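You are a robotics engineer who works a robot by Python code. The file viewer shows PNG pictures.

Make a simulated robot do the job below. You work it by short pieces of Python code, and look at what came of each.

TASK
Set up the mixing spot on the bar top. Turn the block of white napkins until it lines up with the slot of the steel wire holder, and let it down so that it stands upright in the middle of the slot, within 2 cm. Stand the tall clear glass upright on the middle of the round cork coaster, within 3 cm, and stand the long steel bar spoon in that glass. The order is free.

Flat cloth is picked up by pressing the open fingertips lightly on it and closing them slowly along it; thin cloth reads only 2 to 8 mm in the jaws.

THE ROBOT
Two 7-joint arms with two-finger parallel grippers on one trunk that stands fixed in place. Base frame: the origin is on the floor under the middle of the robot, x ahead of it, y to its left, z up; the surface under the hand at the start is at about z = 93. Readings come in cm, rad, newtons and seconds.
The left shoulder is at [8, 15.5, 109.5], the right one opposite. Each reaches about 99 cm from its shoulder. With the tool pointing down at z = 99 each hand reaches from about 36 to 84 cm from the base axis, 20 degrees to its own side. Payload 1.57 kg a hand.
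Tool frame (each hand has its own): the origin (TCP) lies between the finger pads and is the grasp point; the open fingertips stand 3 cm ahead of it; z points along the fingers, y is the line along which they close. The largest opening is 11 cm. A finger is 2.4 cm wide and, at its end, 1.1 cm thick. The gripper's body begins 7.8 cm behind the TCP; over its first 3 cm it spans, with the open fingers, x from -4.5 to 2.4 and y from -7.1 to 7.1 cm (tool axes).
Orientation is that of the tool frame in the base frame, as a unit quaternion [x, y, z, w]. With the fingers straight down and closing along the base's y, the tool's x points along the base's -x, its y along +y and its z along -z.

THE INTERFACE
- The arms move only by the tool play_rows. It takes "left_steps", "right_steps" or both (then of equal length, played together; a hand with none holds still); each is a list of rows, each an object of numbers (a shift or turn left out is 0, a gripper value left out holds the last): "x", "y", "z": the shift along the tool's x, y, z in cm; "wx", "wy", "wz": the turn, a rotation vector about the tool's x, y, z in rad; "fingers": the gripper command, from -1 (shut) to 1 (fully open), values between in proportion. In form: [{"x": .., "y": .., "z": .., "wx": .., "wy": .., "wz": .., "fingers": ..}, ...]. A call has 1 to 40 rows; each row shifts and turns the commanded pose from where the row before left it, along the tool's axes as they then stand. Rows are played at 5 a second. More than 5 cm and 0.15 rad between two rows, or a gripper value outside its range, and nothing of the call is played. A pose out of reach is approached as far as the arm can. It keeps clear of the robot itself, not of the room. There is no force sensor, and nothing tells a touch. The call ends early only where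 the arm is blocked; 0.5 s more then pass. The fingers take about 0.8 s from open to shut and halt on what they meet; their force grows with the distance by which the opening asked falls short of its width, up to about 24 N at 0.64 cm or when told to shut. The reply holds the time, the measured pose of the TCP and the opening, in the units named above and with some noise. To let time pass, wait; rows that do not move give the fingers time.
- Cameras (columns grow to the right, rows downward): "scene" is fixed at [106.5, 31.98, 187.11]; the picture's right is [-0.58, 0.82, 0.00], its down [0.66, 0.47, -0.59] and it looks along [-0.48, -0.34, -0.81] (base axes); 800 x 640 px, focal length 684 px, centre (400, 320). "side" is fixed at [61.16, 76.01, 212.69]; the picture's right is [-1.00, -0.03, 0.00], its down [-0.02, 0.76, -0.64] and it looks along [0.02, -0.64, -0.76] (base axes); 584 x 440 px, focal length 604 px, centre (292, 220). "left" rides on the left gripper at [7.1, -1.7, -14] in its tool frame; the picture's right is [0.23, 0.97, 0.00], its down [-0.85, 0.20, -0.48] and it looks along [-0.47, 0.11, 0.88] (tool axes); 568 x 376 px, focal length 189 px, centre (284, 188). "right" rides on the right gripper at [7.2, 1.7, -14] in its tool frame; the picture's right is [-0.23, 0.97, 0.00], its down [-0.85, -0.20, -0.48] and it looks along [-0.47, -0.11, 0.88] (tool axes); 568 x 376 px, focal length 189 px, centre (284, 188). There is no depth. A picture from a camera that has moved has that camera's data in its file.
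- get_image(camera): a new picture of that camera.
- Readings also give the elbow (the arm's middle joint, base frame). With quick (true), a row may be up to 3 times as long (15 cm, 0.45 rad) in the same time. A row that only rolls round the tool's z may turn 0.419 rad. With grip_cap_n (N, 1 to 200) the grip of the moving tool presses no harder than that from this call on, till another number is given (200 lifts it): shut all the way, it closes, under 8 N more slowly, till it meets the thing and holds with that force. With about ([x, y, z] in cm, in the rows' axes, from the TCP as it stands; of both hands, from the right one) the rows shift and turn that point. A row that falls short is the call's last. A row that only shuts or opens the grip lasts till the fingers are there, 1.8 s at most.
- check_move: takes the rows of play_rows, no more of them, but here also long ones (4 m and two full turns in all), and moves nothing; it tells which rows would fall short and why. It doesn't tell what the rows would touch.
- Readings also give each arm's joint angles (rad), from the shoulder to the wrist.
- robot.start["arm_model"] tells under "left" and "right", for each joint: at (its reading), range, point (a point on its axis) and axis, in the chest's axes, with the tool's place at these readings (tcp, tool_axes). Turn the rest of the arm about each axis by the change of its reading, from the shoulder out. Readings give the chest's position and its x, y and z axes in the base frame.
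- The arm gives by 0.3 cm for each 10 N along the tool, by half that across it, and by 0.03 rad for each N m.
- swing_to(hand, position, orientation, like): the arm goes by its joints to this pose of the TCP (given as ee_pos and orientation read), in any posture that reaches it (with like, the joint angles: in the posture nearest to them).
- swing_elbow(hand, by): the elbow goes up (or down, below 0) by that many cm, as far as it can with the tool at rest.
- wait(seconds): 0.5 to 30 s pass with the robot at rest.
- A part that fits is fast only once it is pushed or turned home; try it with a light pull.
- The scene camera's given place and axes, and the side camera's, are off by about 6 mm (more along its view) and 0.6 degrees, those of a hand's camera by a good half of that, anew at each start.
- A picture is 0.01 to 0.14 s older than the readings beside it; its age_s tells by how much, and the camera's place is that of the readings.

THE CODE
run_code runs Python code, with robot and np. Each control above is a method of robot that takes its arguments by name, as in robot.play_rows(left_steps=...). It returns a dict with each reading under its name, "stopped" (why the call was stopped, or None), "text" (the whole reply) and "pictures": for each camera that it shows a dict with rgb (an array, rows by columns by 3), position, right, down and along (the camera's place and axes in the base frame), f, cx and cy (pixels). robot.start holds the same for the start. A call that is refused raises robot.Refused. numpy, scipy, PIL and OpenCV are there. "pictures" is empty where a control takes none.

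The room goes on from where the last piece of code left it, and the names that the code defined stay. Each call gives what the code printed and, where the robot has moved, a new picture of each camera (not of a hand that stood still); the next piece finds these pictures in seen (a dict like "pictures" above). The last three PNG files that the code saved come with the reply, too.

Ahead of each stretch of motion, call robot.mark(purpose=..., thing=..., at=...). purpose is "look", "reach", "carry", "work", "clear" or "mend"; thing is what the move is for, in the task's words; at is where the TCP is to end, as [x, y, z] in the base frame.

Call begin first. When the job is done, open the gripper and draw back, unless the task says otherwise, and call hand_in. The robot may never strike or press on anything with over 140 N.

Request:
begin()

```text
The code runs in /workdir/runs/start0.
clock: 0.0
left_ee_pos: [41.81, 11.4, 135.99]
left_orientation: [0.0, 1.0, 0.0, -0.001]
left_width: 11.03
left_joint angles: [-0.201, -0.042, 0.138, 1.422, -0.15, 1.81, 0.305]
left_elbow: [10.28, 20.85, 148.62]
right_ee_pos: [44.62, -25.42, 131.22]
right_orientation: [0.0, 1.0, 0.0, -0.001]
right_width: 11.01
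right_joint angles: [0.051, -0.042, -0.014, 1.497, -0.161, 1.672, -0.082]
right_elbow: [10.3, -21.8, 148.25]
chest position: [8.28, -0.05, 109.51]
chest axes: [[1.0, 0.0, -0.0022], [0.0, 1.0, 0.0002], [0.0022, -0.0002, 1.0]]
at 0 s; pictures: scene, right, left, side
```

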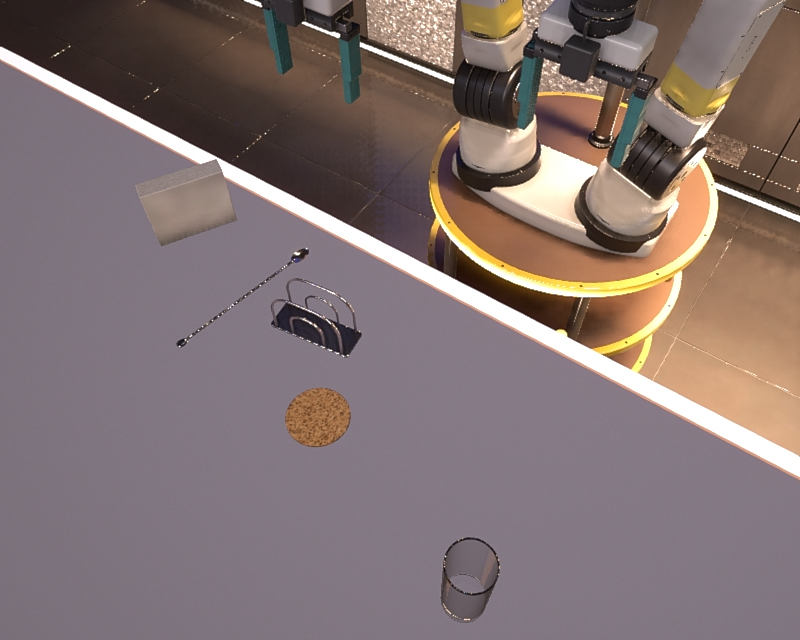

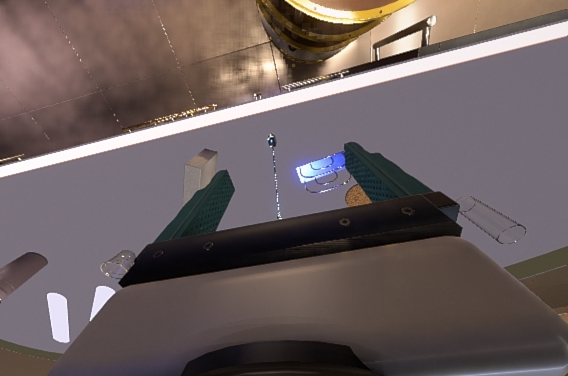

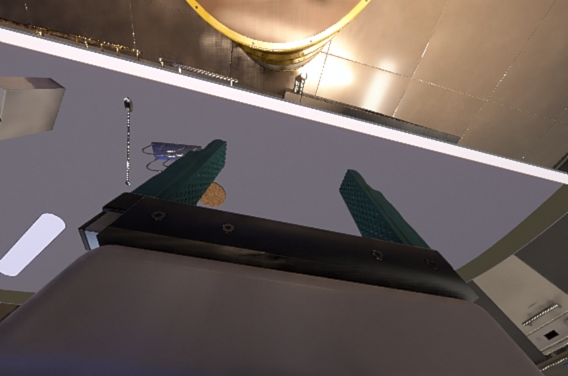

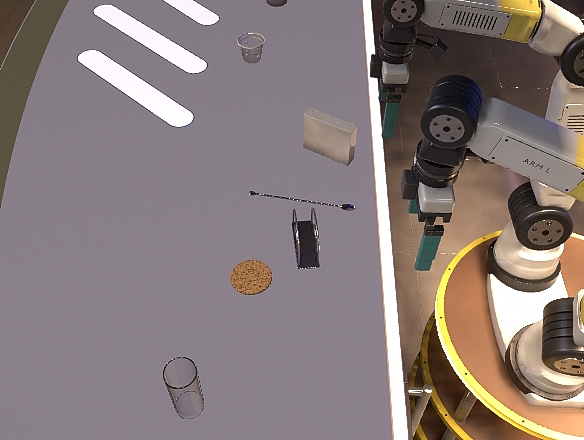

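```python
import numpy as np, cv2
from PIL import Image
S=robot.start
print(S.keys())
for k,v in S.items():
    if k not in('pictures',): print(k, v)
P0=S['pictures']
for c,p in P0.items():
    print(c,{k:(v if k!='rgb' else v.shape) for k,v in p.items()})
def crop(p,x0,y0,x1,y1,s,name,grid=True):
    im=p['rgb'][y0:y1,x0:x1]
    im=cv2.resize(im,None,fx=s,fy=s,interpolation=cv2.INTER_CUBIC).copy()
    if grid:
        st=10 if (x1-x0)<170 else 20
        for x in range((x0//st+1)*st,x1,st):
            X=int((x-x0+.5)*s); cv2.line(im,(X,0),(X,8),(0,255,0),1); cv2.putText(im,str(x),(X-10,20),0,0.35,(0,255,0),1)
        for y in range((y0//st+1)*st,y1,st):
            Y=int((y-y0+.5)*s); cv2.line(im,(0,Y),(8,Y),(0,255,0),1); cv2.putText(im,str(y),(10,Y+4),0,0.35,(0,255,0),1)
    if name: Image.fromarray(im).save(name)
    return im
crop(P0['scene'],120,140,380,370,4,'a.png')
crop(P0['side'],220,90,380,310,5,'b.png')
crop(P0['scene'],410,510,540,640,6,'c.png')
```

```text
dict_keys(['stopped', 'text', 'clock', 'left_ee_pos', 'left_orientation', 'left_width', 'left_joint angles', 'left_elbow', 'right_ee_pos', 'right_orientation', 'right_width', 'right_joint angles', 'right_elbow', 'chest position', 'chest axes', 'pictures', 'arm_model'])
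stopped None
text clock: 0.0
left_ee_pos: [41.81, 11.4, 135.99]
left_orientation: [0.0, 1.0, 0.0, -0.001]
left_width: 11.03
left_joint angles: [-0.201, -0.042, 0.138, 1.422, -0.15, 1.81, 0.305]
left_elbow: [10.28, 20.85, 148.62]
right_ee_pos: [44.62, -25.42, 131.22]
right_orientation: [0.0, 1.0, 0.0, -0.001]
right_width: 11.01
right_joint angles: [0.051, -0.042, -0.014, 1.497, -0.161, 1.672, -0.082]
right_elbow: [10.3, -21.8, 148.25]
chest position: [8.28, -0.05, 109.51]
chest axes: [[1.0, 0.0, -0.0022], [0.0, 1.0, 0.0002], [0.0022, -0.0002, 1.0]]
clock 0.0
left_ee_pos [41.81, 11.4, 135.99]
left_orientation [0.0, 1.0, 0.0, -0.001]
left_width 11.03
left_joint angles [-0.201, -0.042, 0.138, 1.422, -0.15, 1.81, 0.305]
left_elbow [10.28, 20.85, 148.62]
right_ee_pos [44.62, -25.42, 131.22]
right_orientation [0.0, 1.0, 0.0, -0.001]
right_width 11.01
right_joint angles [0.051, -0.042, -0.014, 1.497, -0.161, 1.672, -0.082]
right_elbow [10.3, -21.8, 148.25]
chest position [8.28, -0.05, 109.51]
chest axes [[1.0, 0.0, -0.0022], [0.0, 1.0, 0.0002], [0.0022, -0.0002, 1.0]]
arm_model {'left': {'at': [-0.20054, -0.04154, 0.13718, 1.42192, -0.14992, 1.81043, 0.30526], 'range': [[-2.25147, 2.25147], [-1.46608, 2.05949], [-2.56563, 2.56563], [0.03491, 2.56563], [-2.86234, 2.86234], [-2.00713, 2.00713], [-3.00197, 3.00197]], 'point': [[-0.21, 13.13, -14.78], [-0.24, 15.52, 0.03], [-0.74, 17.5, 11.61], [1.71, 20.86, 39.02], [11.31, 18.44, 45.4], [33.21, 11.53, 51.08], [33.23, 11.53, 44.09]], 'axis': [[-0.0021, 0.1595, 0.9872], [0.1995, 0.9674, -0.1559], [0.0429, -0.1676, -0.9849], [0.3314, 0.9324, -0.1442], [-0.9257, 0.2918, -0.2405], [0.3005, 0.9538, 0.0008], [-0.0034, 0.0002, 1.0]], 'slides': [False, False, False, False, False, False, False], 'tcp': [33.29, 11.53, 26.79], 'tool_axes': [[-1.0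, 0.0, -0.0034], [0.0, 1.0, -0.0002], [0.0034, -0.0002, -1.0]]}, 'right': {'at': [0.05009, -0.04119, -0.01449, 1.49767, -0.16109, 1.67237, -0.08203], 'range': [[-2.25147, 2.25147], [-1.46608, 2.05949], [-2.56563, 2.56563], [0.03491, 2.56563], [-2.86234, 2.86234], [-2.00713, 2.00713], [-3.00197, 3.00197]], 'point': [[-0.21, -13.09, -14.78], [-0.24, -15.47, 0.03], [-0.75, -17.32, 11.64], [1.9, -21.9, 38.86], [12.49, -23.39, 43.8], [35.93, -25.32, 46.28], [35.95, -25.32, 39.28]], 'axis': [[0.0021, 0.1591, -0.9873], [0.0497, 0.986, 0.159], [-0.0433, -0.1569, 0.9867], [0.0641, 0.9851, 0.1595], [0.9912, -0.0815, 0.1047], [0.0819, 0.9966, 0.0], [0.0033, -0.0003, -1.0]], 'slides': [False, False, False, False, False, False, False], 'tcp': [36.01, -25.32, 21.98], 'tool_axes': [[-1.0, 0.0, -0.0033], [0.0, 1.0, -0.0003], [0.0033, -0.0003, -1.0]]}}
scene {'position': array([106.5 ,  31.98, 187.11]), 'right': array([-0.5753,  0.8179,  0.    ]), 'down': array([ 0.6633,  0.4665, -0.5851]), 'along': array([-0.4786, -0.3366, -0.811 ]), 'f': 684.4, 'cx': 400.0, 'cy': 320.0, 'age_s': 0.1, 'rgb': (640, 800, 3)}
right {'position': array([ 37.54, -23.79, 145.11]), 'right': array([ 2.279e-01,  9.736e-01, -3.000e-04]), 'down': array([ 0.8557, -0.2002,  0.4772]), 'along': array([ 0.4646, -0.109 , -0.8788]), 'f': 189.4, 'cx': 284.0, 'cy': 188.0, 'age_s': 0.034, 'rgb': (376, 568, 3)}
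left {'position': array([ 34.75,   9.75, 150.18]), 'right': array([-2.260e-01,  9.741e-01, -7.000e-04]), 'down': array([0.8559, 0.199 , 0.4774]), 'along': array([ 0.4653,  0.1072, -0.8787]), 'f': 189.4, 'cx': 284.0, 'cy': 188.0, 'age_s': 0.047, 'rgb': (376, 568, 3)}
side {'position': array([ 61.16,  76.01, 212.69]), 'right': array([-0.9995, -0.0324,  0.    ]), 'down': array([-0.0247,  0.7645, -0.6442]), 'along': array([ 0.0208, -0.6438, -0.7649]), 'f': 604.4, 'cx': 292.0, 'cy': 220.0, 'age_s': 0.068, 'rgb': (440, 584, 3)}
at 0 s; pictures: a.png, b.png, c.png
```

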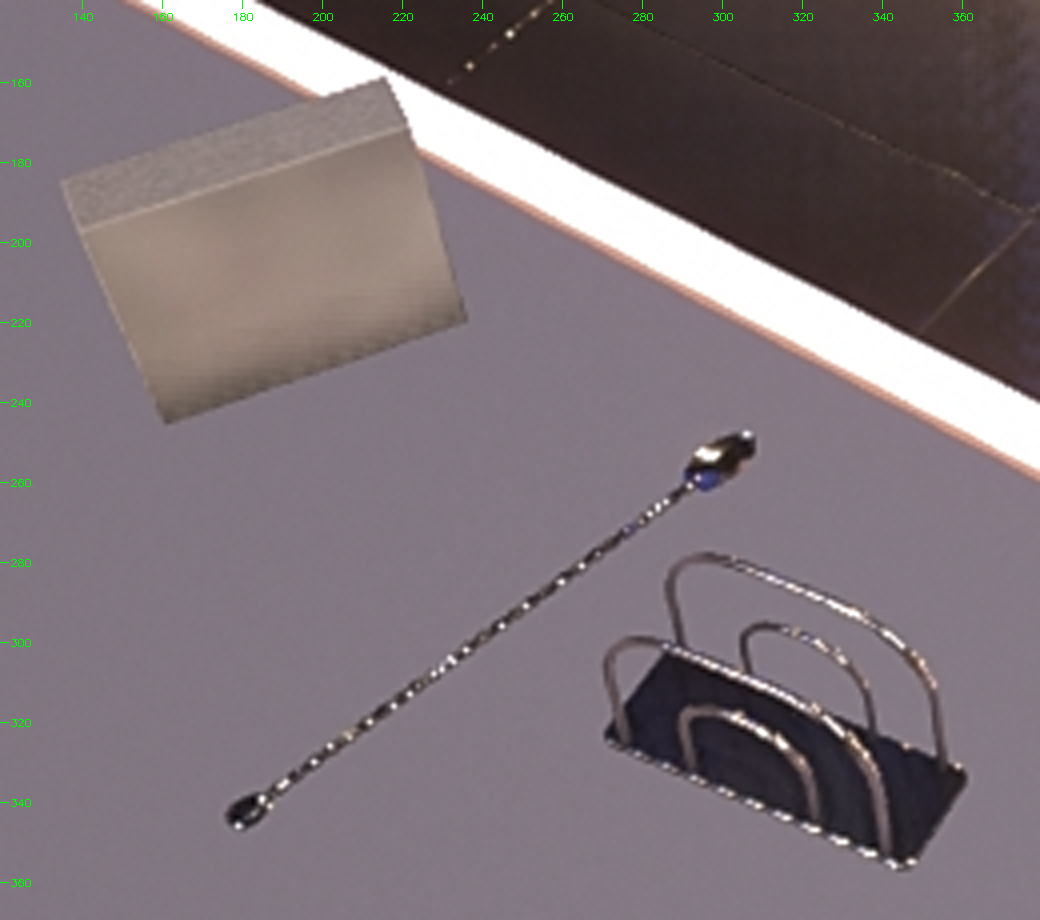

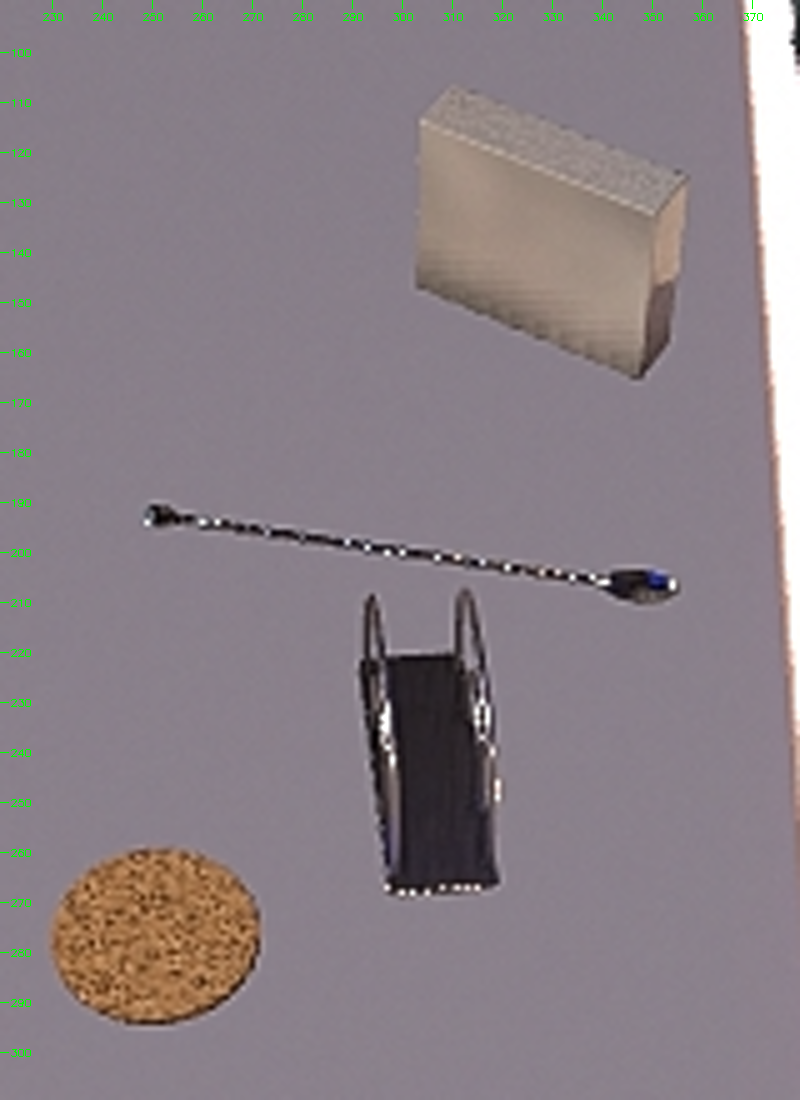

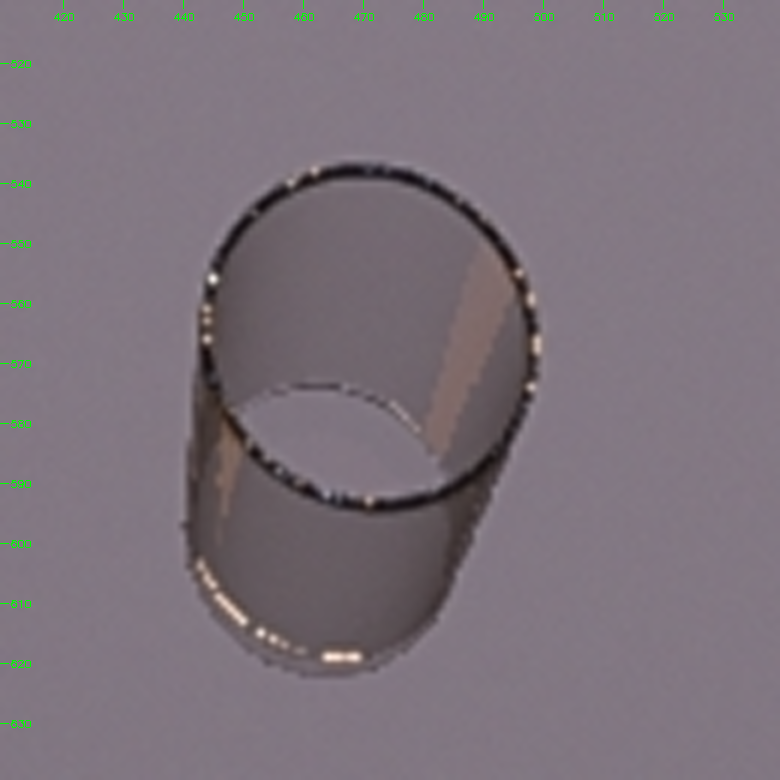

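```python
def ray(p,u,v):
    d=np.array(p['along'])+np.array(p['right'])*(u-p['cx'])/p['f']+np.array(p['down'])*(v-p['cy'])/p['f']
    return np.array(p['position'],float),d/np.linalg.norm(d)
def onz(p,u,v,z):
    o,d=ray(p,u,v); return o+d*(z-o[2])/d[2]
def tri(*obs):
    A=np.zeros((3,3));b=np.zeros(3);R=[]
    for p,u,v in obs:
        o,d=ray(p,u,v);M=np.eye(3)-np.outer(d,d);A+=M;b+=M@o;R.append((o,M))
    X=np.linalg.solve(A,b)
    return X,[round(float(np.linalg.norm(M@(X-o))),2) for o,M in R]
def proj(p,X):
    d=np.array(X,float)-p['position'];z=d@p['along']
    return np.stack([p['cx']+p['f']*(d@p['right'])/z,p['cy']+p['f']*(d@p['down'])/z],-1)
np.set_printoptions(precision=2,suppress=True,linewidth=150)
sc,sd=P0['scene'],P0['side']
A=lambda X,Y:(sc,120+X/4,140+Y/4)
B=lambda X,Y:(sd,220+X/5,90+Y/5)
pts={'nap top far-x front':(A(82,232),B(420,119)),
'nap top far-x back':(A(61,183),B(452,86)),
'nap top near front':(A(408,127),B(655,214)),
'nap top near back':(A(386,76),B(688,176)),
'nap bot far front':(A(165,424),B(416,286)),
'nap bot near front':(A(468,321),B(643,380)),
'spoon knob':(A(246,811),B(159,516)),
'spoon tip':(A(754,437),B(679,587)),
'spoon neck':(A(688,486),B(608,581)),
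'holder -y +x':(A(604,736),B(360,660)),
'holder +y +x':(A(910,871),B(388,896)),
'holder +y -x':(A(968,774),B(500,886)),
'coaster':((sc,318.2,416.8),B(156,936)),
}
for k,v in pts.items(): print(k,*tri(*v))
crop(sd,150,340,230,430,9,'a.png')
crop(P0['right'],170,120,400,240,5,'b.png')
crop(P0['left'],0,60,250,220,5,'c.png')
```

```text
nap top far-x front [ 62.04 -53.7  104.14] [0.0, 0.0]
nap top far-x back [ 60.31 -57.07 103.79] [0.04, 0.04]
nap top near front [ 49.27 -46.69 104.06] [0.19, 0.19]
nap top near back [ 47.39 -49.85 104.05] [0.2, 0.2]
nap bot far front [ 62.06 -53.46  91.98] [0.08, 0.08]
nap bot near front [ 49.03 -46.56  91.72] [0.19, 0.19]
spoon knob [ 75.54 -34.09  92.77] [0.06, 0.06]
spoon tip [ 47.7  -29.75  93.08] [0.16, 0.16]
spoon neck [ 51.36 -30.65  92.47] [0.21, 0.21]
holder -y +x [ 64.33 -24.16  93.12] [0.17, 0.17]
holder +y +x [62.43 -9.3  93.31] [0.29, 0.29]
holder +y -x [ 57.   -10.46  92.8 ] [0.31, 0.31]
coaster [73.49 -6.45 93.38] [0.21, 0.21]
at 0 s; pictures: a.png, b.png, c.png
```

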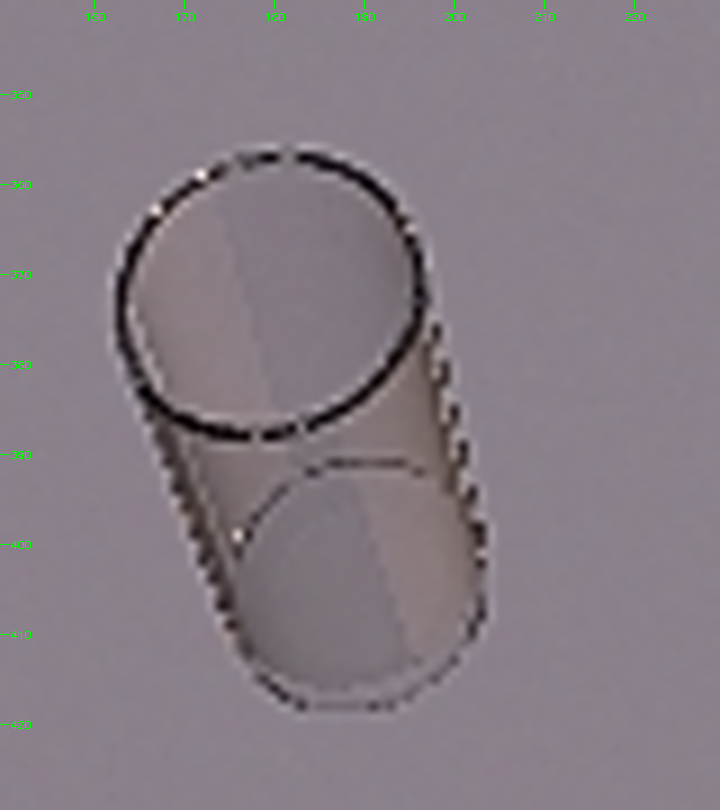

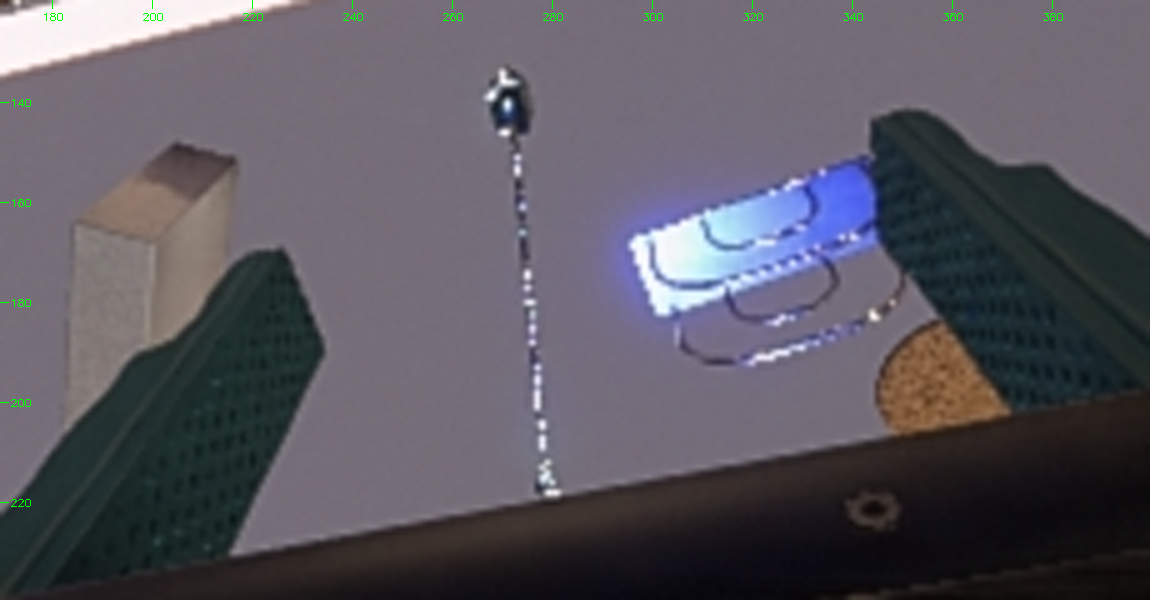

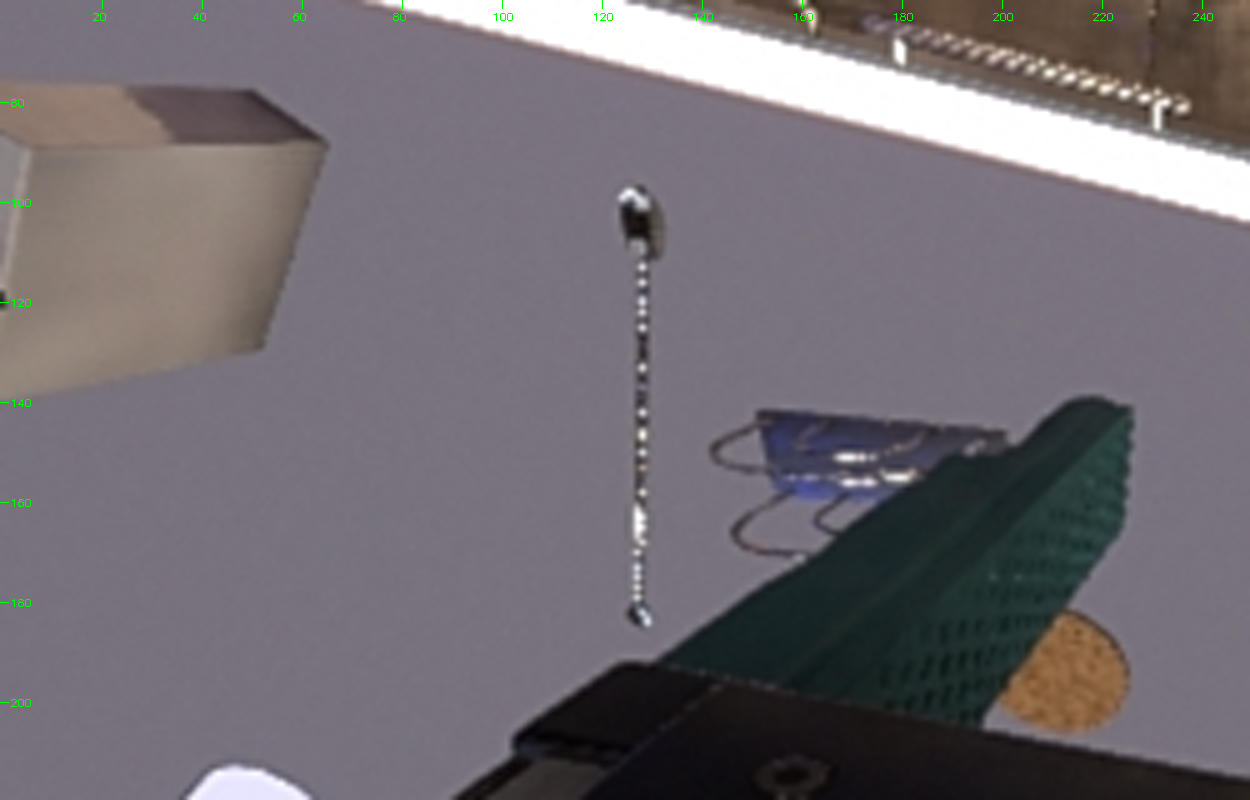

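```python
from scipy.spatial.transform import Rotation as Rot
print('glass rim',tri((sc,472,566.3),(sd,180.1,372.9)))
print('glass base',tri((sc,464.2,598),(sd,190,405)))
def tipcorners(pos,q,w):
    R=Rot.from_quat(q).as_matrix();out=[]
    for s in(-1,1):
        out.append([np.array(pos)+R@np.array([x,s*(w/2+t),3]) for x,t in((-1.2,0),(1.2,0),(1.2,1.1),(-1.2,1.1))])
    return np.array(out)
def over(p,box,s,lines=(),dots=(),name=None):
    x0,y0,x1,y1=box
    im=crop(p,x0,y0,x1,y1,s,None)
    for L in lines:
        uv=(proj(p,np.array(L))-[x0,y0])*s
        cv2.polylines(im,[np.round(uv*16).astype(np.int32)],False,(255,0,0),1,cv2.LINE_AA,4)
    for d in dots:
        uv=(proj(p,np.array(d))-[x0,y0])*s
        cv2.circle(im,tuple(int(round(a)) for a in uv),2,(255,255,0),-1)
    if name: Image.fromarray(im).save(name)
    return im
L=[]
for h in('left','right'):
    for c in tipcorners(S[h+'_ee_pos'],S[h+'_orientation'],S[h+'_width']): L.append(list(c)+[c[0]])
over(sc,(255,30,375,120),9,L,name='a.png')
over(sc,(500,90,650,190),8,L,name='b.png')
a=over(sd,(365,90,425,160),8,L);b=over(sd,(400,210,460,280),8,L)
Image.fromarray(np.hstack([a,b])).save('c.png')
```

```text
glass rim (array([ 83.48,  25.79, 108.29]), [0.24, 0.24])
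glass base (array([83.39, 25.98, 94.23]), [0.3, 0.3])
at 0 s; pictures: a.png, b.png, c.png
```

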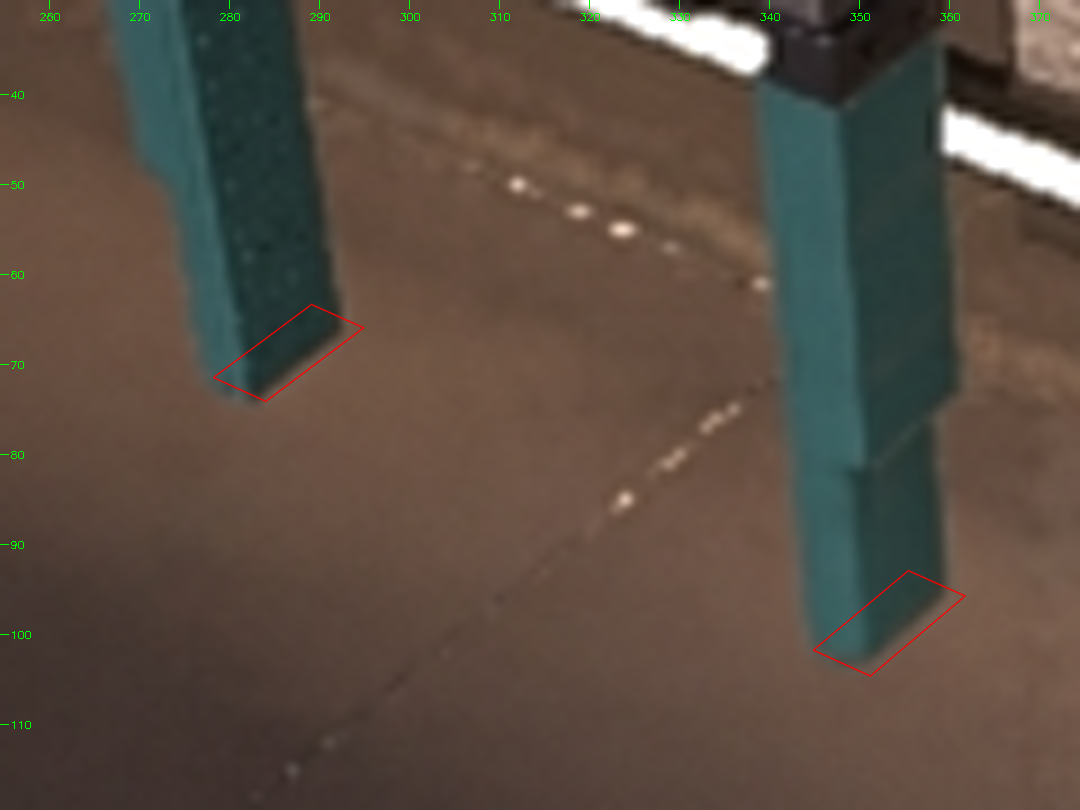

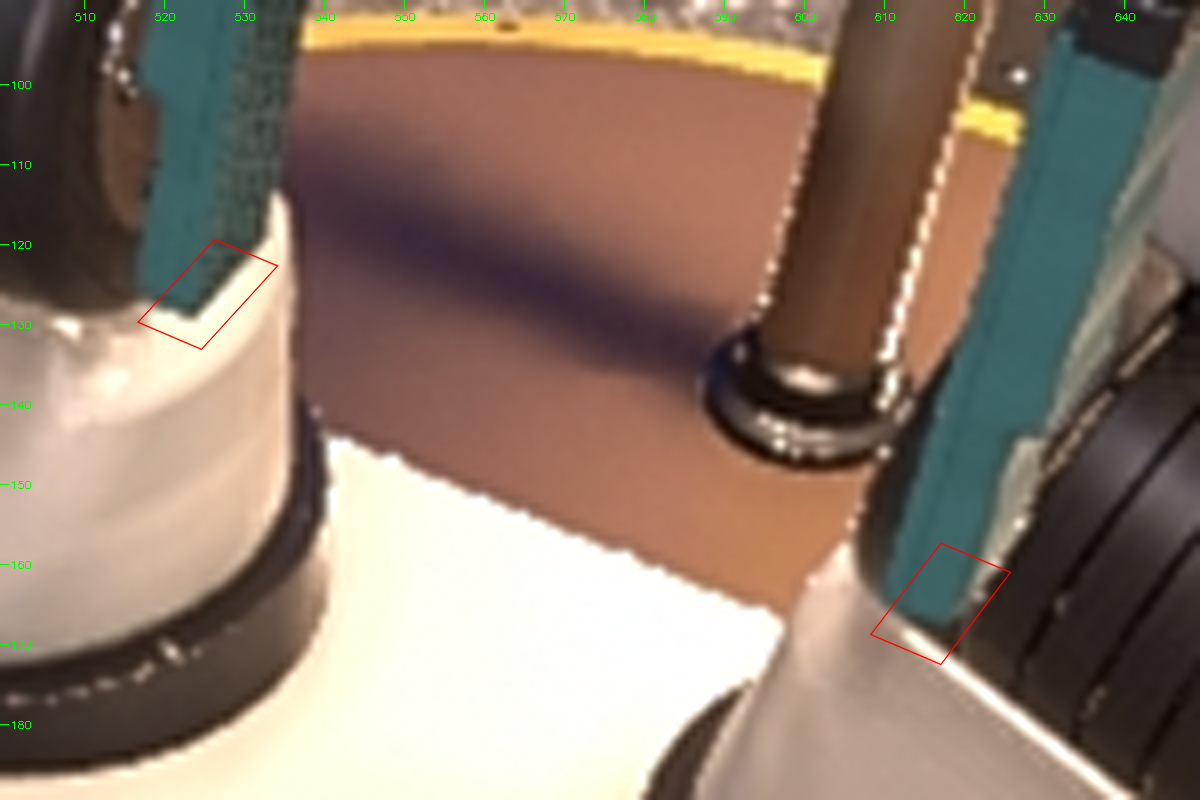

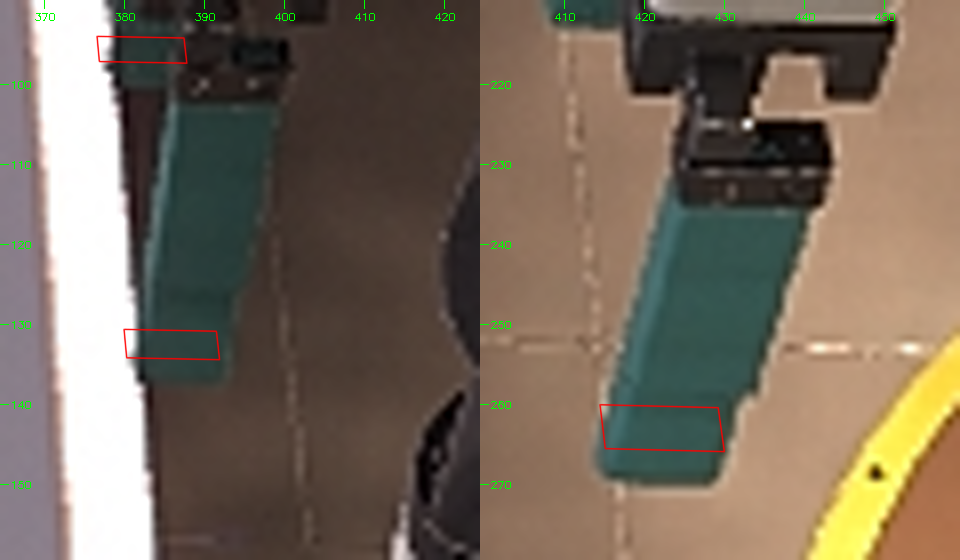

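```python
from scipy.optimize import least_squares
def corr(p,d):
    M=np.array([p['right'],p['down'],p['along']],float).T
    U,_,Vt=np.linalg.svd(M);M=U@Vt
    q=dict(p);q['position']=np.array(p['position'])+M@d[:3]
    M=M@Rot.from_rotvec(d[3:]).as_matrix()
    q['right'],q['down'],q['along']=M.T
    return q
OBS=[] # (cam, picture, point name or xyz, u, v, sigma)
def add(cam,p,org,s,lst,sig=0.5):
    for n,X,Y in lst: OBS.append((cam,p,n,org[0]+X/s,org[1]+Y/s,sig))
rp=np.array(S['right_ee_pos']);lp=np.array(S['left_ee_pos'])
add('scene',sc,(255,30),9,[(rp+[0,-5.5,-3],296,367),(rp+[0,6.6,-3],905,627)],1.0)
add('scene',sc,(500,90),8,[(lp+[0,-5.5,-3],231,277),(lp+[1.1,6.05,-3],916,614)],1.3)
add('side',sd,(365,90),8,[(rp+[0,6.6,-3],184,383)],0.8)
add('side',sd,(400,210),8,[(lp+[0,6.6,-3],180,485)],0.8)
add('scene',sc,(120,140),4,[('ntFF',82,232),('ntFB',61,183),('ntNF',408,127),('ntNB',386,76),('nbFF',165,424),('nbNF',468,321),('knob',246,811),('tip',754,437),('neck',688,486),('h-+',604,736),('h++',910,871),('h+-',968,774)])
add('scene',sc,(0,0),1,[('co',318.2,416.8),('grim',472,566.3),('gbase',464.2,598)])
add('side',sd,(220,90),5,[('ntFF',420,119),('ntFB',452,86),('ntNF',655,214),('ntNB',688,176),('nbFF',416,286),('nbNF',643,380),('knob',159,516),('tip',679,587),('neck',608,581),('h-+',360,660),('h++',388,896),('h+-',500,886),('co',156,936)])
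add('side',sd,(0,0),1,[('grim',180.1,372.9),('gbase',190,405)])
add('right',P0['right'],(170,120),5,[('ntNB',76,224),('ntNF',156,240),('nbNF',238,161),('nbNB',176,142),('tip',506,66),('neck',515,137),('knob',546,480),('h--',628,238),('h-+',660,319)])
add('left',P0['left'],(0,60),5,[('nbNB',253,89),('nbNF',329,145),('nbFF',263,347),('ntNF',29,148),('tip',632,184),('neck',642,255),('knob',639,615),('h--',757,411),('h+-',1006,431),('co',1066,671)])
names=['zt','nx','ny','na','nL','nW','nH','hx','hy','ha','hL','hW','hz','kx','ky','kz','tx','ty','tz','ex','ey','ez','cx','cy','gx','gy','gH']
init=dict(zt=93,nx=54.7,ny=-51.8,na=-0.5,nL=14.5,nW=3.8,nH=12,hx=60.6,hy=-17.2,ha=1.7,hL=15,hW=5.5,hz=0.3,kx=75.5,ky=-34,kz=.6,tx=47.7,ty=-29.7,tz=.7,ex=51.3,ey=-30.6,ez=.4,cx=73.5,cy=-6.4,gx=83.4,gy=25.9,gH=14.5)
cams=['scene','side','left','right']
def model(m):
    o={};zt=m['zt']
    u=np.array([np.cos(m['na']),np.sin(m['na']),0]);v=np.array([-u[1],u[0],0])
    for a,z in(('t',m['nH']),('b',0)):
        for b,s in(('F',1),('N',-1)):
            for c,t in(('F',1),('B',-1)): o['n'+a+b+c]=np.array([m['nx'],m['ny'],zt+z])+s*u*m['nL']/2+t*v*m['nW']/2
    u=np.array([np.cos(m['ha']),np.sin(m['ha']),0]);v=np.array([u[1],-u[0],0])
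    for b,s in(('+',1),('-',-1)):
        for c,t in(('+',1),('-',-1)): o['h'+b+c]=np.array([m['hx'],m['hy'],zt+m['hz']])+s*u*m['hL']/2+t*v*m['hW']/2
    o['knob']=np.array([m['kx'],m['ky'],zt+m['kz']]);o['tip']=np.array([m['tx'],m['ty'],zt+m['tz']]);o['neck']=np.array([m['ex'],m['ey'],zt+m['ez']])
    o['co']=np.array([m['cx'],m['cy'],zt+.4]);o['grim']=np.array([m['gx'],m['gy'],zt+m['gH']]);o['gbase']=np.array([m['gx'],m['gy'],zt+.3])
    return o
def unpack(x):
    return dict(zip(names,x[:len(names)])),{c:x[len(names)+6*i:len(names)+6*i+6] for i,c in enumerate(cams)}
def res(x,verbose=False):
    m,D=unpack(x);o=model(m);r=[]
    for c,p,n,u,v,s in OBS:
        X=o[n] if isinstance(n,str) else n
        e=proj(corr(p,D[c]),X)-[u,v]
        if verbose and np.abs(e).max()>0.8: print(c,n,e)
        r+=list(e/s)
    for c in cams:
        k=1 if c in('scene','side') else .55
        r+=list(D[c]/(k*np.array([.4,.4,.7,.007,.007,.007])))
    r+=[(m['hz']-.25)/.2,(m['kz']-.6)/.3,(m['ez']-.4)/.3,(m['tz']-.7)/.5,(m['zt']-93)/.7]
    return np.array(r)
x0=np.r_[[init[n] for n in names],np.zeros(24)]
def solve(x0):
    sol=least_squares(res,x0,loss='soft_l1',x_scale='jac')
    res(sol.x,True)
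    C=np.linalg.inv(sol.jac.T@sol.jac);sdv=np.sqrt(np.diag(C))
    m,D=unpack(sol.x)
    print({n:(round(m[n],3),round(sdv[i],2)) for i,n in enumerate(names)})
    for c in cams: print(c,D[c][:3],np.degrees(D[c][3:]))
    return sol.x,m,D
xs,M,D=solve(x0)
```

```text
scene [ 42.91  17.45 132.99] [-0.85 -0.26]
side [ 44.62 -18.82 128.22] [-0.89 -0.21]
scene h+- [0.87 0.03]
right h-+ [-0.2  -1.13]
left tip [1.47 0.14]
left co [-2.02 -0.  ]
{'zt': (np.float64(92.884), np.float64(0.26)), 'nx': (np.float64(54.972), np.float64(0.16)), 'ny': (np.float64(-51.239), np.float64(0.27)), 'na': (np.float64(-0.509), np.float64(0.01)), 'nL': (np.float64(14.543), np.float64(0.09)), 'nW': (np.float64(3.505), np.float64(0.07)), 'nH': (np.float64(12.245), np.float64(0.09)), 'hx': (np.float64(60.788), np.float64(0.15)), 'hy': (np.float64(-17.675), np.float64(0.18)), 'ha': (np.float64(1.707), np.float64(0.01)), 'hL': (np.float64(14.806), np.float64(0.12)), 'hW': (np.float64(5.297), np.float64(0.11)), 'hz': (np.float64(0.315), np.float64(0.13)), 'kx': (np.float64(75.518), np.float64(0.18)), 'ky': (np.float64(-34.498), np.float64(0.25)), 'kz': (np.float64(0.229), np.float64(0.18)), 'tx': (np.float64(47.789), np.float64(0.17)), 'ty': (np.float64(-29.968), np.float64(0.22)), 'tz': (np.float64(0.664), np.float64(0.23)), 'ex': (np.float64(51.628), np.float64(0.17)), 'ey': (np.float64(-30.595), np.float64(0.23)), 'ez': (np.float64(0.37), np.float64(0.17)), 'cx': (np.float64(73.53), np.float64(0.17)), 'cy': (np.float64(-7.054), np.float64(0.18)), 'gx': (np.float64(83.522), np.float64(0.21)), 'gy': (np.float64(25.151), np.float64(0.17)), 'gH': (np.float64(14.723), np.float64(0.26))}
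scene [ 0.11 -0.03  0.15] [-0.08 -0.21  0.76]
side [ 0.13 -0.31  0.46] [ 0.11 -0.04 -0.32]
left [0.01 0.15 0.99] [-0.33 -0.01 -0.03]
right [-0.11  0.02 -0.05] [-0.03 -0.06 -0.07]
at 0 s; pictures: none, as the robot has not moved
```

```python
def avg(cam,n=6):
    ps=[]
    for i in range(n):
        r=robot.get_image(camera=cam);ps.append(r['pictures'][cam])
    p=dict(ps[-1]);p['rgb']=np.mean([q['rgb'].astype(float) for q in ps],0).round().astype(np.uint8)
    for k in('position','right','down','along'): p[k]=np.mean([q[k] for q in ps],0)
    return p
scA=corr(avg('scene'),D['scene']);sdA=corr(avg('side'),D['side'])
zt=M['zt']
def circ(c,r,n=48): 
    t=np.linspace(0,2*np.pi,n);return np.array(c)+r*np.c_[np.cos(t),np.sin(t),0*t]
G=[circ([M['gx'],M['gy'],zt+M['gH']],3.3),circ([M['gx'],M['gy'],zt],3.2)]
a=over(scA,(420,525,520,635),6,G);b=over(sdA,(145,345,225,427),8,G)
Image.fromarray(np.hstack([a[:656],b])).save('a.png')
def arch(side,half,H,gap,L=None):
    u=np.array([np.cos(M['ha']),np.sin(M['ha']),0]);v=np.array([u[1],-u[0],0]);c=np.array([M['hx'],M['hy'],zt])+side*v*gap/2
    return [c-u*half,c-u*half+[0,0,H],c+u*half+[0,0,H],c+u*half]
o=model(M)
W=[arch(s,6.9,8,4.7) for s in(1,-1)]+[[o[k] for k in('h++','h+-','h--','h-+','h++')]]+[circ(o['co'],5)]
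over(scA,(260,265,380,455),6,W,name='b.png');over(sdA,(220,195,340,305),9,W,name='c.png')
```

```text
at 0 s; pictures: a.png, b.png, c.png
```

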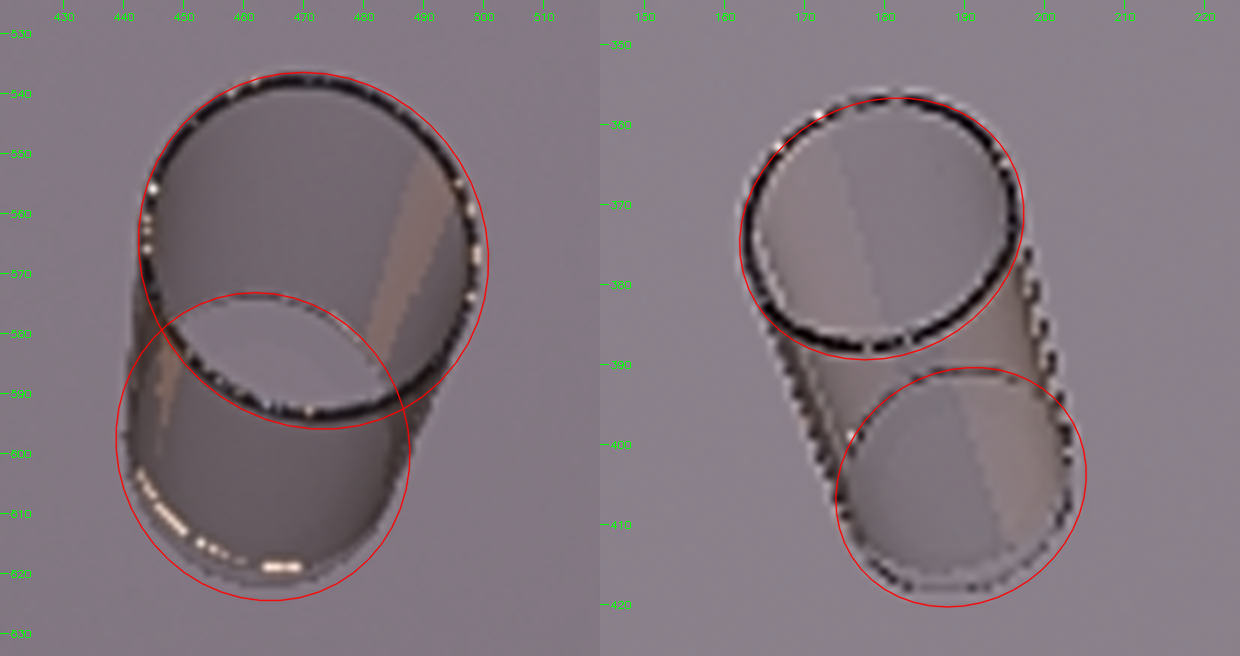

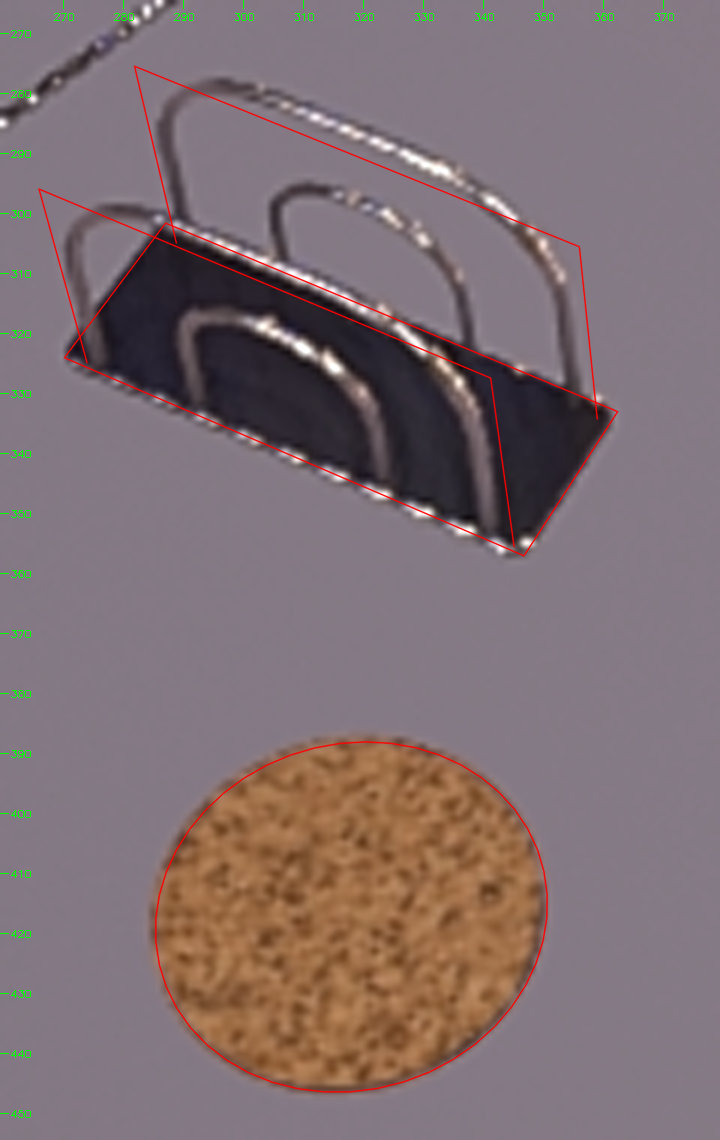

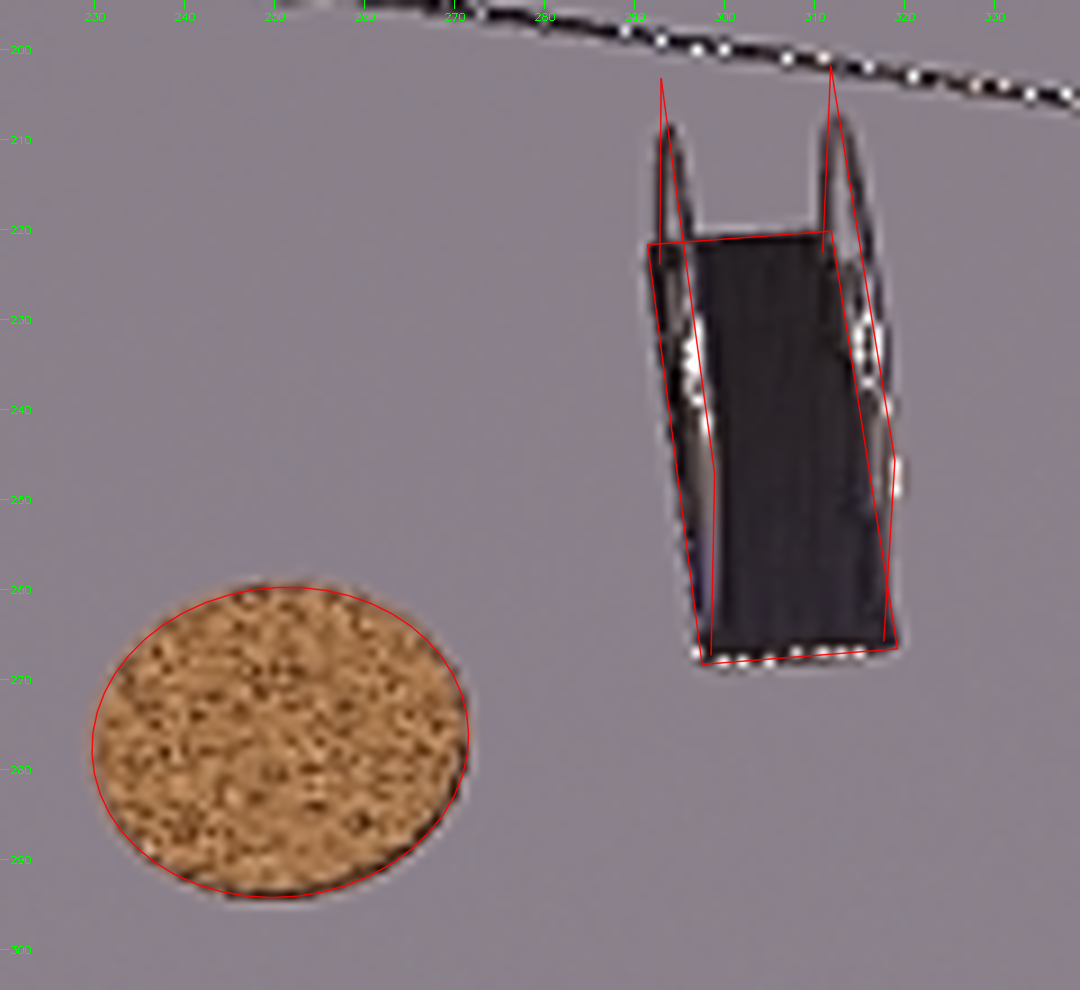

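```python
from scipy.spatial.transform import Slerp
from scipy.interpolate import PchipInterpolator
R0=np.diag([-1.,1,-1])
def Rz(a): return Rot.from_rotvec([0,0,a]).as_matrix()
def Ry(a): return Rot.from_rotvec([0,a,0]).as_matrix()
def ori(yaw,tilt,roll=0): # tilt from straight down toward heading yaw (deg)
    return Rz(np.radians(yaw))@Ry(-np.radians(tilt))@R0@Rz(np.radians(roll))
CMD={h:[np.array(S[h+'_ee_pos'],float),Rot.from_quat(S[h+'_orientation']).as_matrix(),1.0] for h in('left','right')}
LAST=S
def path(start,wps,v=4.0,w=0.12,nmin=3,acc=3,dec=4,N=None):
    """smooth path through waypoints (pos,R,fingers); returns list of poses"""
    W=[start]+[list(x) for x in wps]
    P=np.array([x[0] for x in W],float);Rs=Rot.from_matrix([x[1] for x in W]);F=np.array([x[2] for x in W],float)
    seg=[max(np.linalg.norm(P[i+1]-P[i])/v,(Rs[i].inv()*Rs[i+1]).magnitude()/w,1e-3) for i in range(len(W)-1)]
    s=np.r_[0,np.cumsum(seg)]
    fp=PchipInterpolator(s,P) if len(W)>2 else (lambda t:P[0]+np.outer(np.atleast_1d(t)/s[-1],P[1]-P[0]))
    sl=Slerp(s,Rs)
    t=np.linspace(0,s[-1],600);pp=fp(t);rr=sl(t)
    c=np.maximum(np.linalg.norm(np.diff(pp,axis=0),axis=1)/v,(rr[:-1].inv()*rr[1:]).magnitude()/w)+1e-9
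    c=np.r_[0,np.cumsum(c)]
    n=nmin
    while True:
        k=np.arange(n)+.5;sp=np.minimum(1,np.minimum(k/acc,(n-k)/dec))
        if (sp.sum()>=c[-1] and N is None) or (N is not None and n>=N): break
        n+=1
    tt=np.clip(np.interp(np.cumsum(sp)/sp.sum()*c[-1],c,t),0,s[-1])
    return [[p,r,float(f)] for p,r,f in zip(fp(tt),sl(tt).as_matrix(),np.interp(tt,s,F))]
def torows(start,poses):
    rows=[];p,R,f=start
    for q,Q,g in poses:
        d=R.T@(q-p);w=Rot.from_matrix(R.T@Q).as_rotvec()
        rows.append(dict(x=float(d[0]),y=float(d[1]),z=float(d[2]),wx=float(w[0]),wy=float(w[1]),wz=float(w[2]),fingers=float(np.clip(g,-1,1))));p,R=q,Q
    return rows
def meas(h,r=None):
    r=r or LAST;return np.array(r[h+'_ee_pos'],float),Rot.from_quat(r[h+'_orientation']).as_matrix()
def report(r,hs):
    print('t',r['clock'],'stopped',r['stopped'])
    for h in hs:
        p,R=meas(h,r);print(h,p,'err',p-CMD[h][0],'rot err deg',np.degrees(Rot.from_matrix(R@CMD[h][1].T).as_rotvec()),'w',r[h+'_width'],'q',r[h+'_joint angles'],'elbow',r[h+'_elbow'])
def play(left=None,right=None,**kw):
    global LAST
    d={h:list(x) for h,x in(('left',left),('right',right)) if x is not None}
    n=max(len(x) for x in d.values())
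    for h in d: d[h]+=[d[h][-1]]*(n-len(d[h]))
    r=robot.play_rows(**{h+'_steps':torows(CMD[h],d[h]) for h in d},**kw)
    for h in d: CMD[h]=[np.array(d[h][-1][0]),d[h][-1][1],d[h][-1][2]]
    LAST=r;report(r,d);
    if r['stopped']: print(r['text'])
    return r
def check(h,wps):
    r=robot.check_move(**{h+'_steps':torows(CMD[h],wps)});print(r['text'])
fw=lambda w:w/5.5-1
gl=np.array([M['gx'],M['gy'],zt+9.5]);Rg=ori(5,45)
co=np.array([M['cx'],M['cy'],zt+9.5+.45]);Rc=ori(-22,45)
check('left',[(gl-10*Rg[:,2],Rg,1),(gl,Rg,1),(gl+[0,0,5],Rg,1),(co+[0,0,4],Rc,1),(co,Rc,1),(co-12*Rc[:,2],Rc,1)])
o=model(M);su=o['knob']-o['neck'];su[2]=0;su/=np.linalg.norm(su);syaw=np.degrees(np.arctan2(su[1],su[0]));print(syaw,np.linalg.norm(o['knob']-o['tip']))
sp=o['tip']+su*20.5;sp[2]=zt+3.1;print(sp)
for tl in(0,-10,-20):
    Rs_=ori(syaw,tl)
    print('tilt',tl)
    check('right',[(sp+[0,0,8],Rs_,0),(sp,Rs_,0),(sp+[0,0,15],Rs_,0),(np.array([72,-25,125.]),ori(10,50),0),(np.array([73.5,-7,131.]),ori(25,85+tl),0),(np.array([76,-6,114.]),ori(25,75+tl),0)])
```

```text
every row is in reach
-9.277588983426147 28.100185238358353
[ 68.02 -33.27  95.98]
tilt 0
every row is in reach
tilt -10
every row is in reach
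tilt -20
right hand would fall short: row 3 (row 3: joint 6 at its end (1 is at the shoulder); short by 2.0 cm and 0.0 rad; another posture of the arm reaches the last pose)
at 0 s; pictures: scene, side
```

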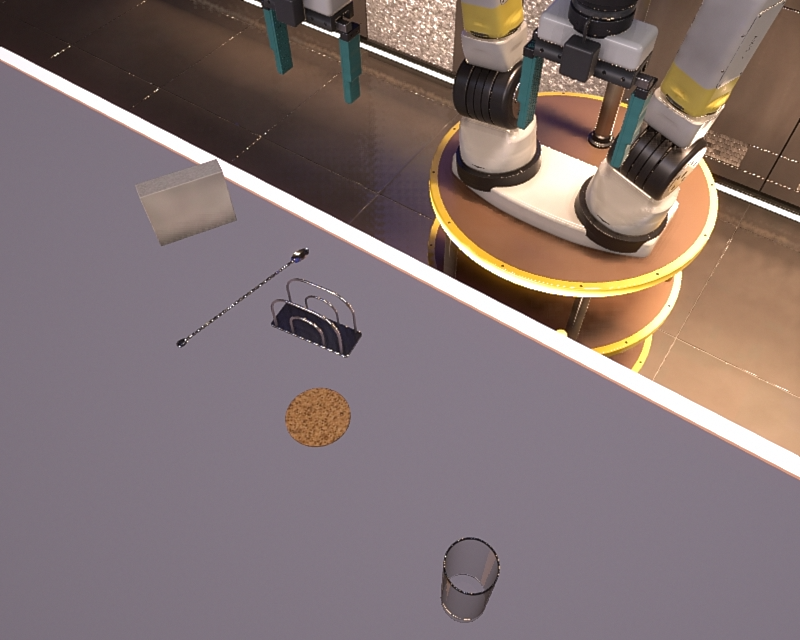

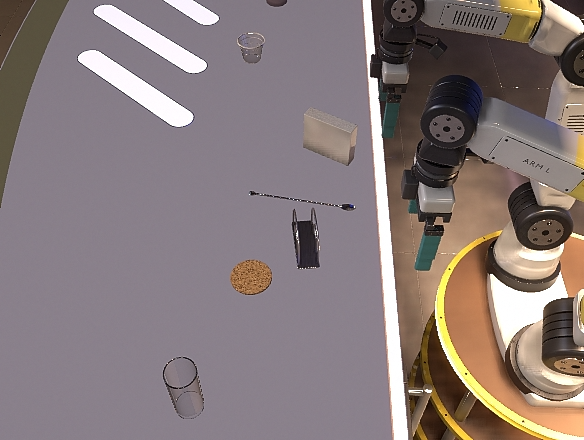

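```python
robot.mark(purpose='reach',thing='tall clear glass',at=[float(a) for a in gl])
r=play(left=path(CMD['left'],[(gl-9*Rg[:,2],Rg,1)]))
pl=corr(avg('left',4),D['left'])
G=[circ([M['gx'],M['gy'],zt+M['gH']],3.2),circ([M['gx'],M['gy'],zt],2.95)]
over(pl,(180,70,400,260),5,G,name='a.png')
```

```text
t 4.2 stopped None
left [ 77.11  24.71 108.84] err [-0.07  0.11  0.09] rot err deg [-0.02  0.18 -0.17] w 11.03 q [0.03, 0.457, -0.091, 1.691, -0.33, 0.202, 0.222] elbow [28.9, 21.55, 142.4]
at 4 s; pictures: scene, left, side, a.png
```

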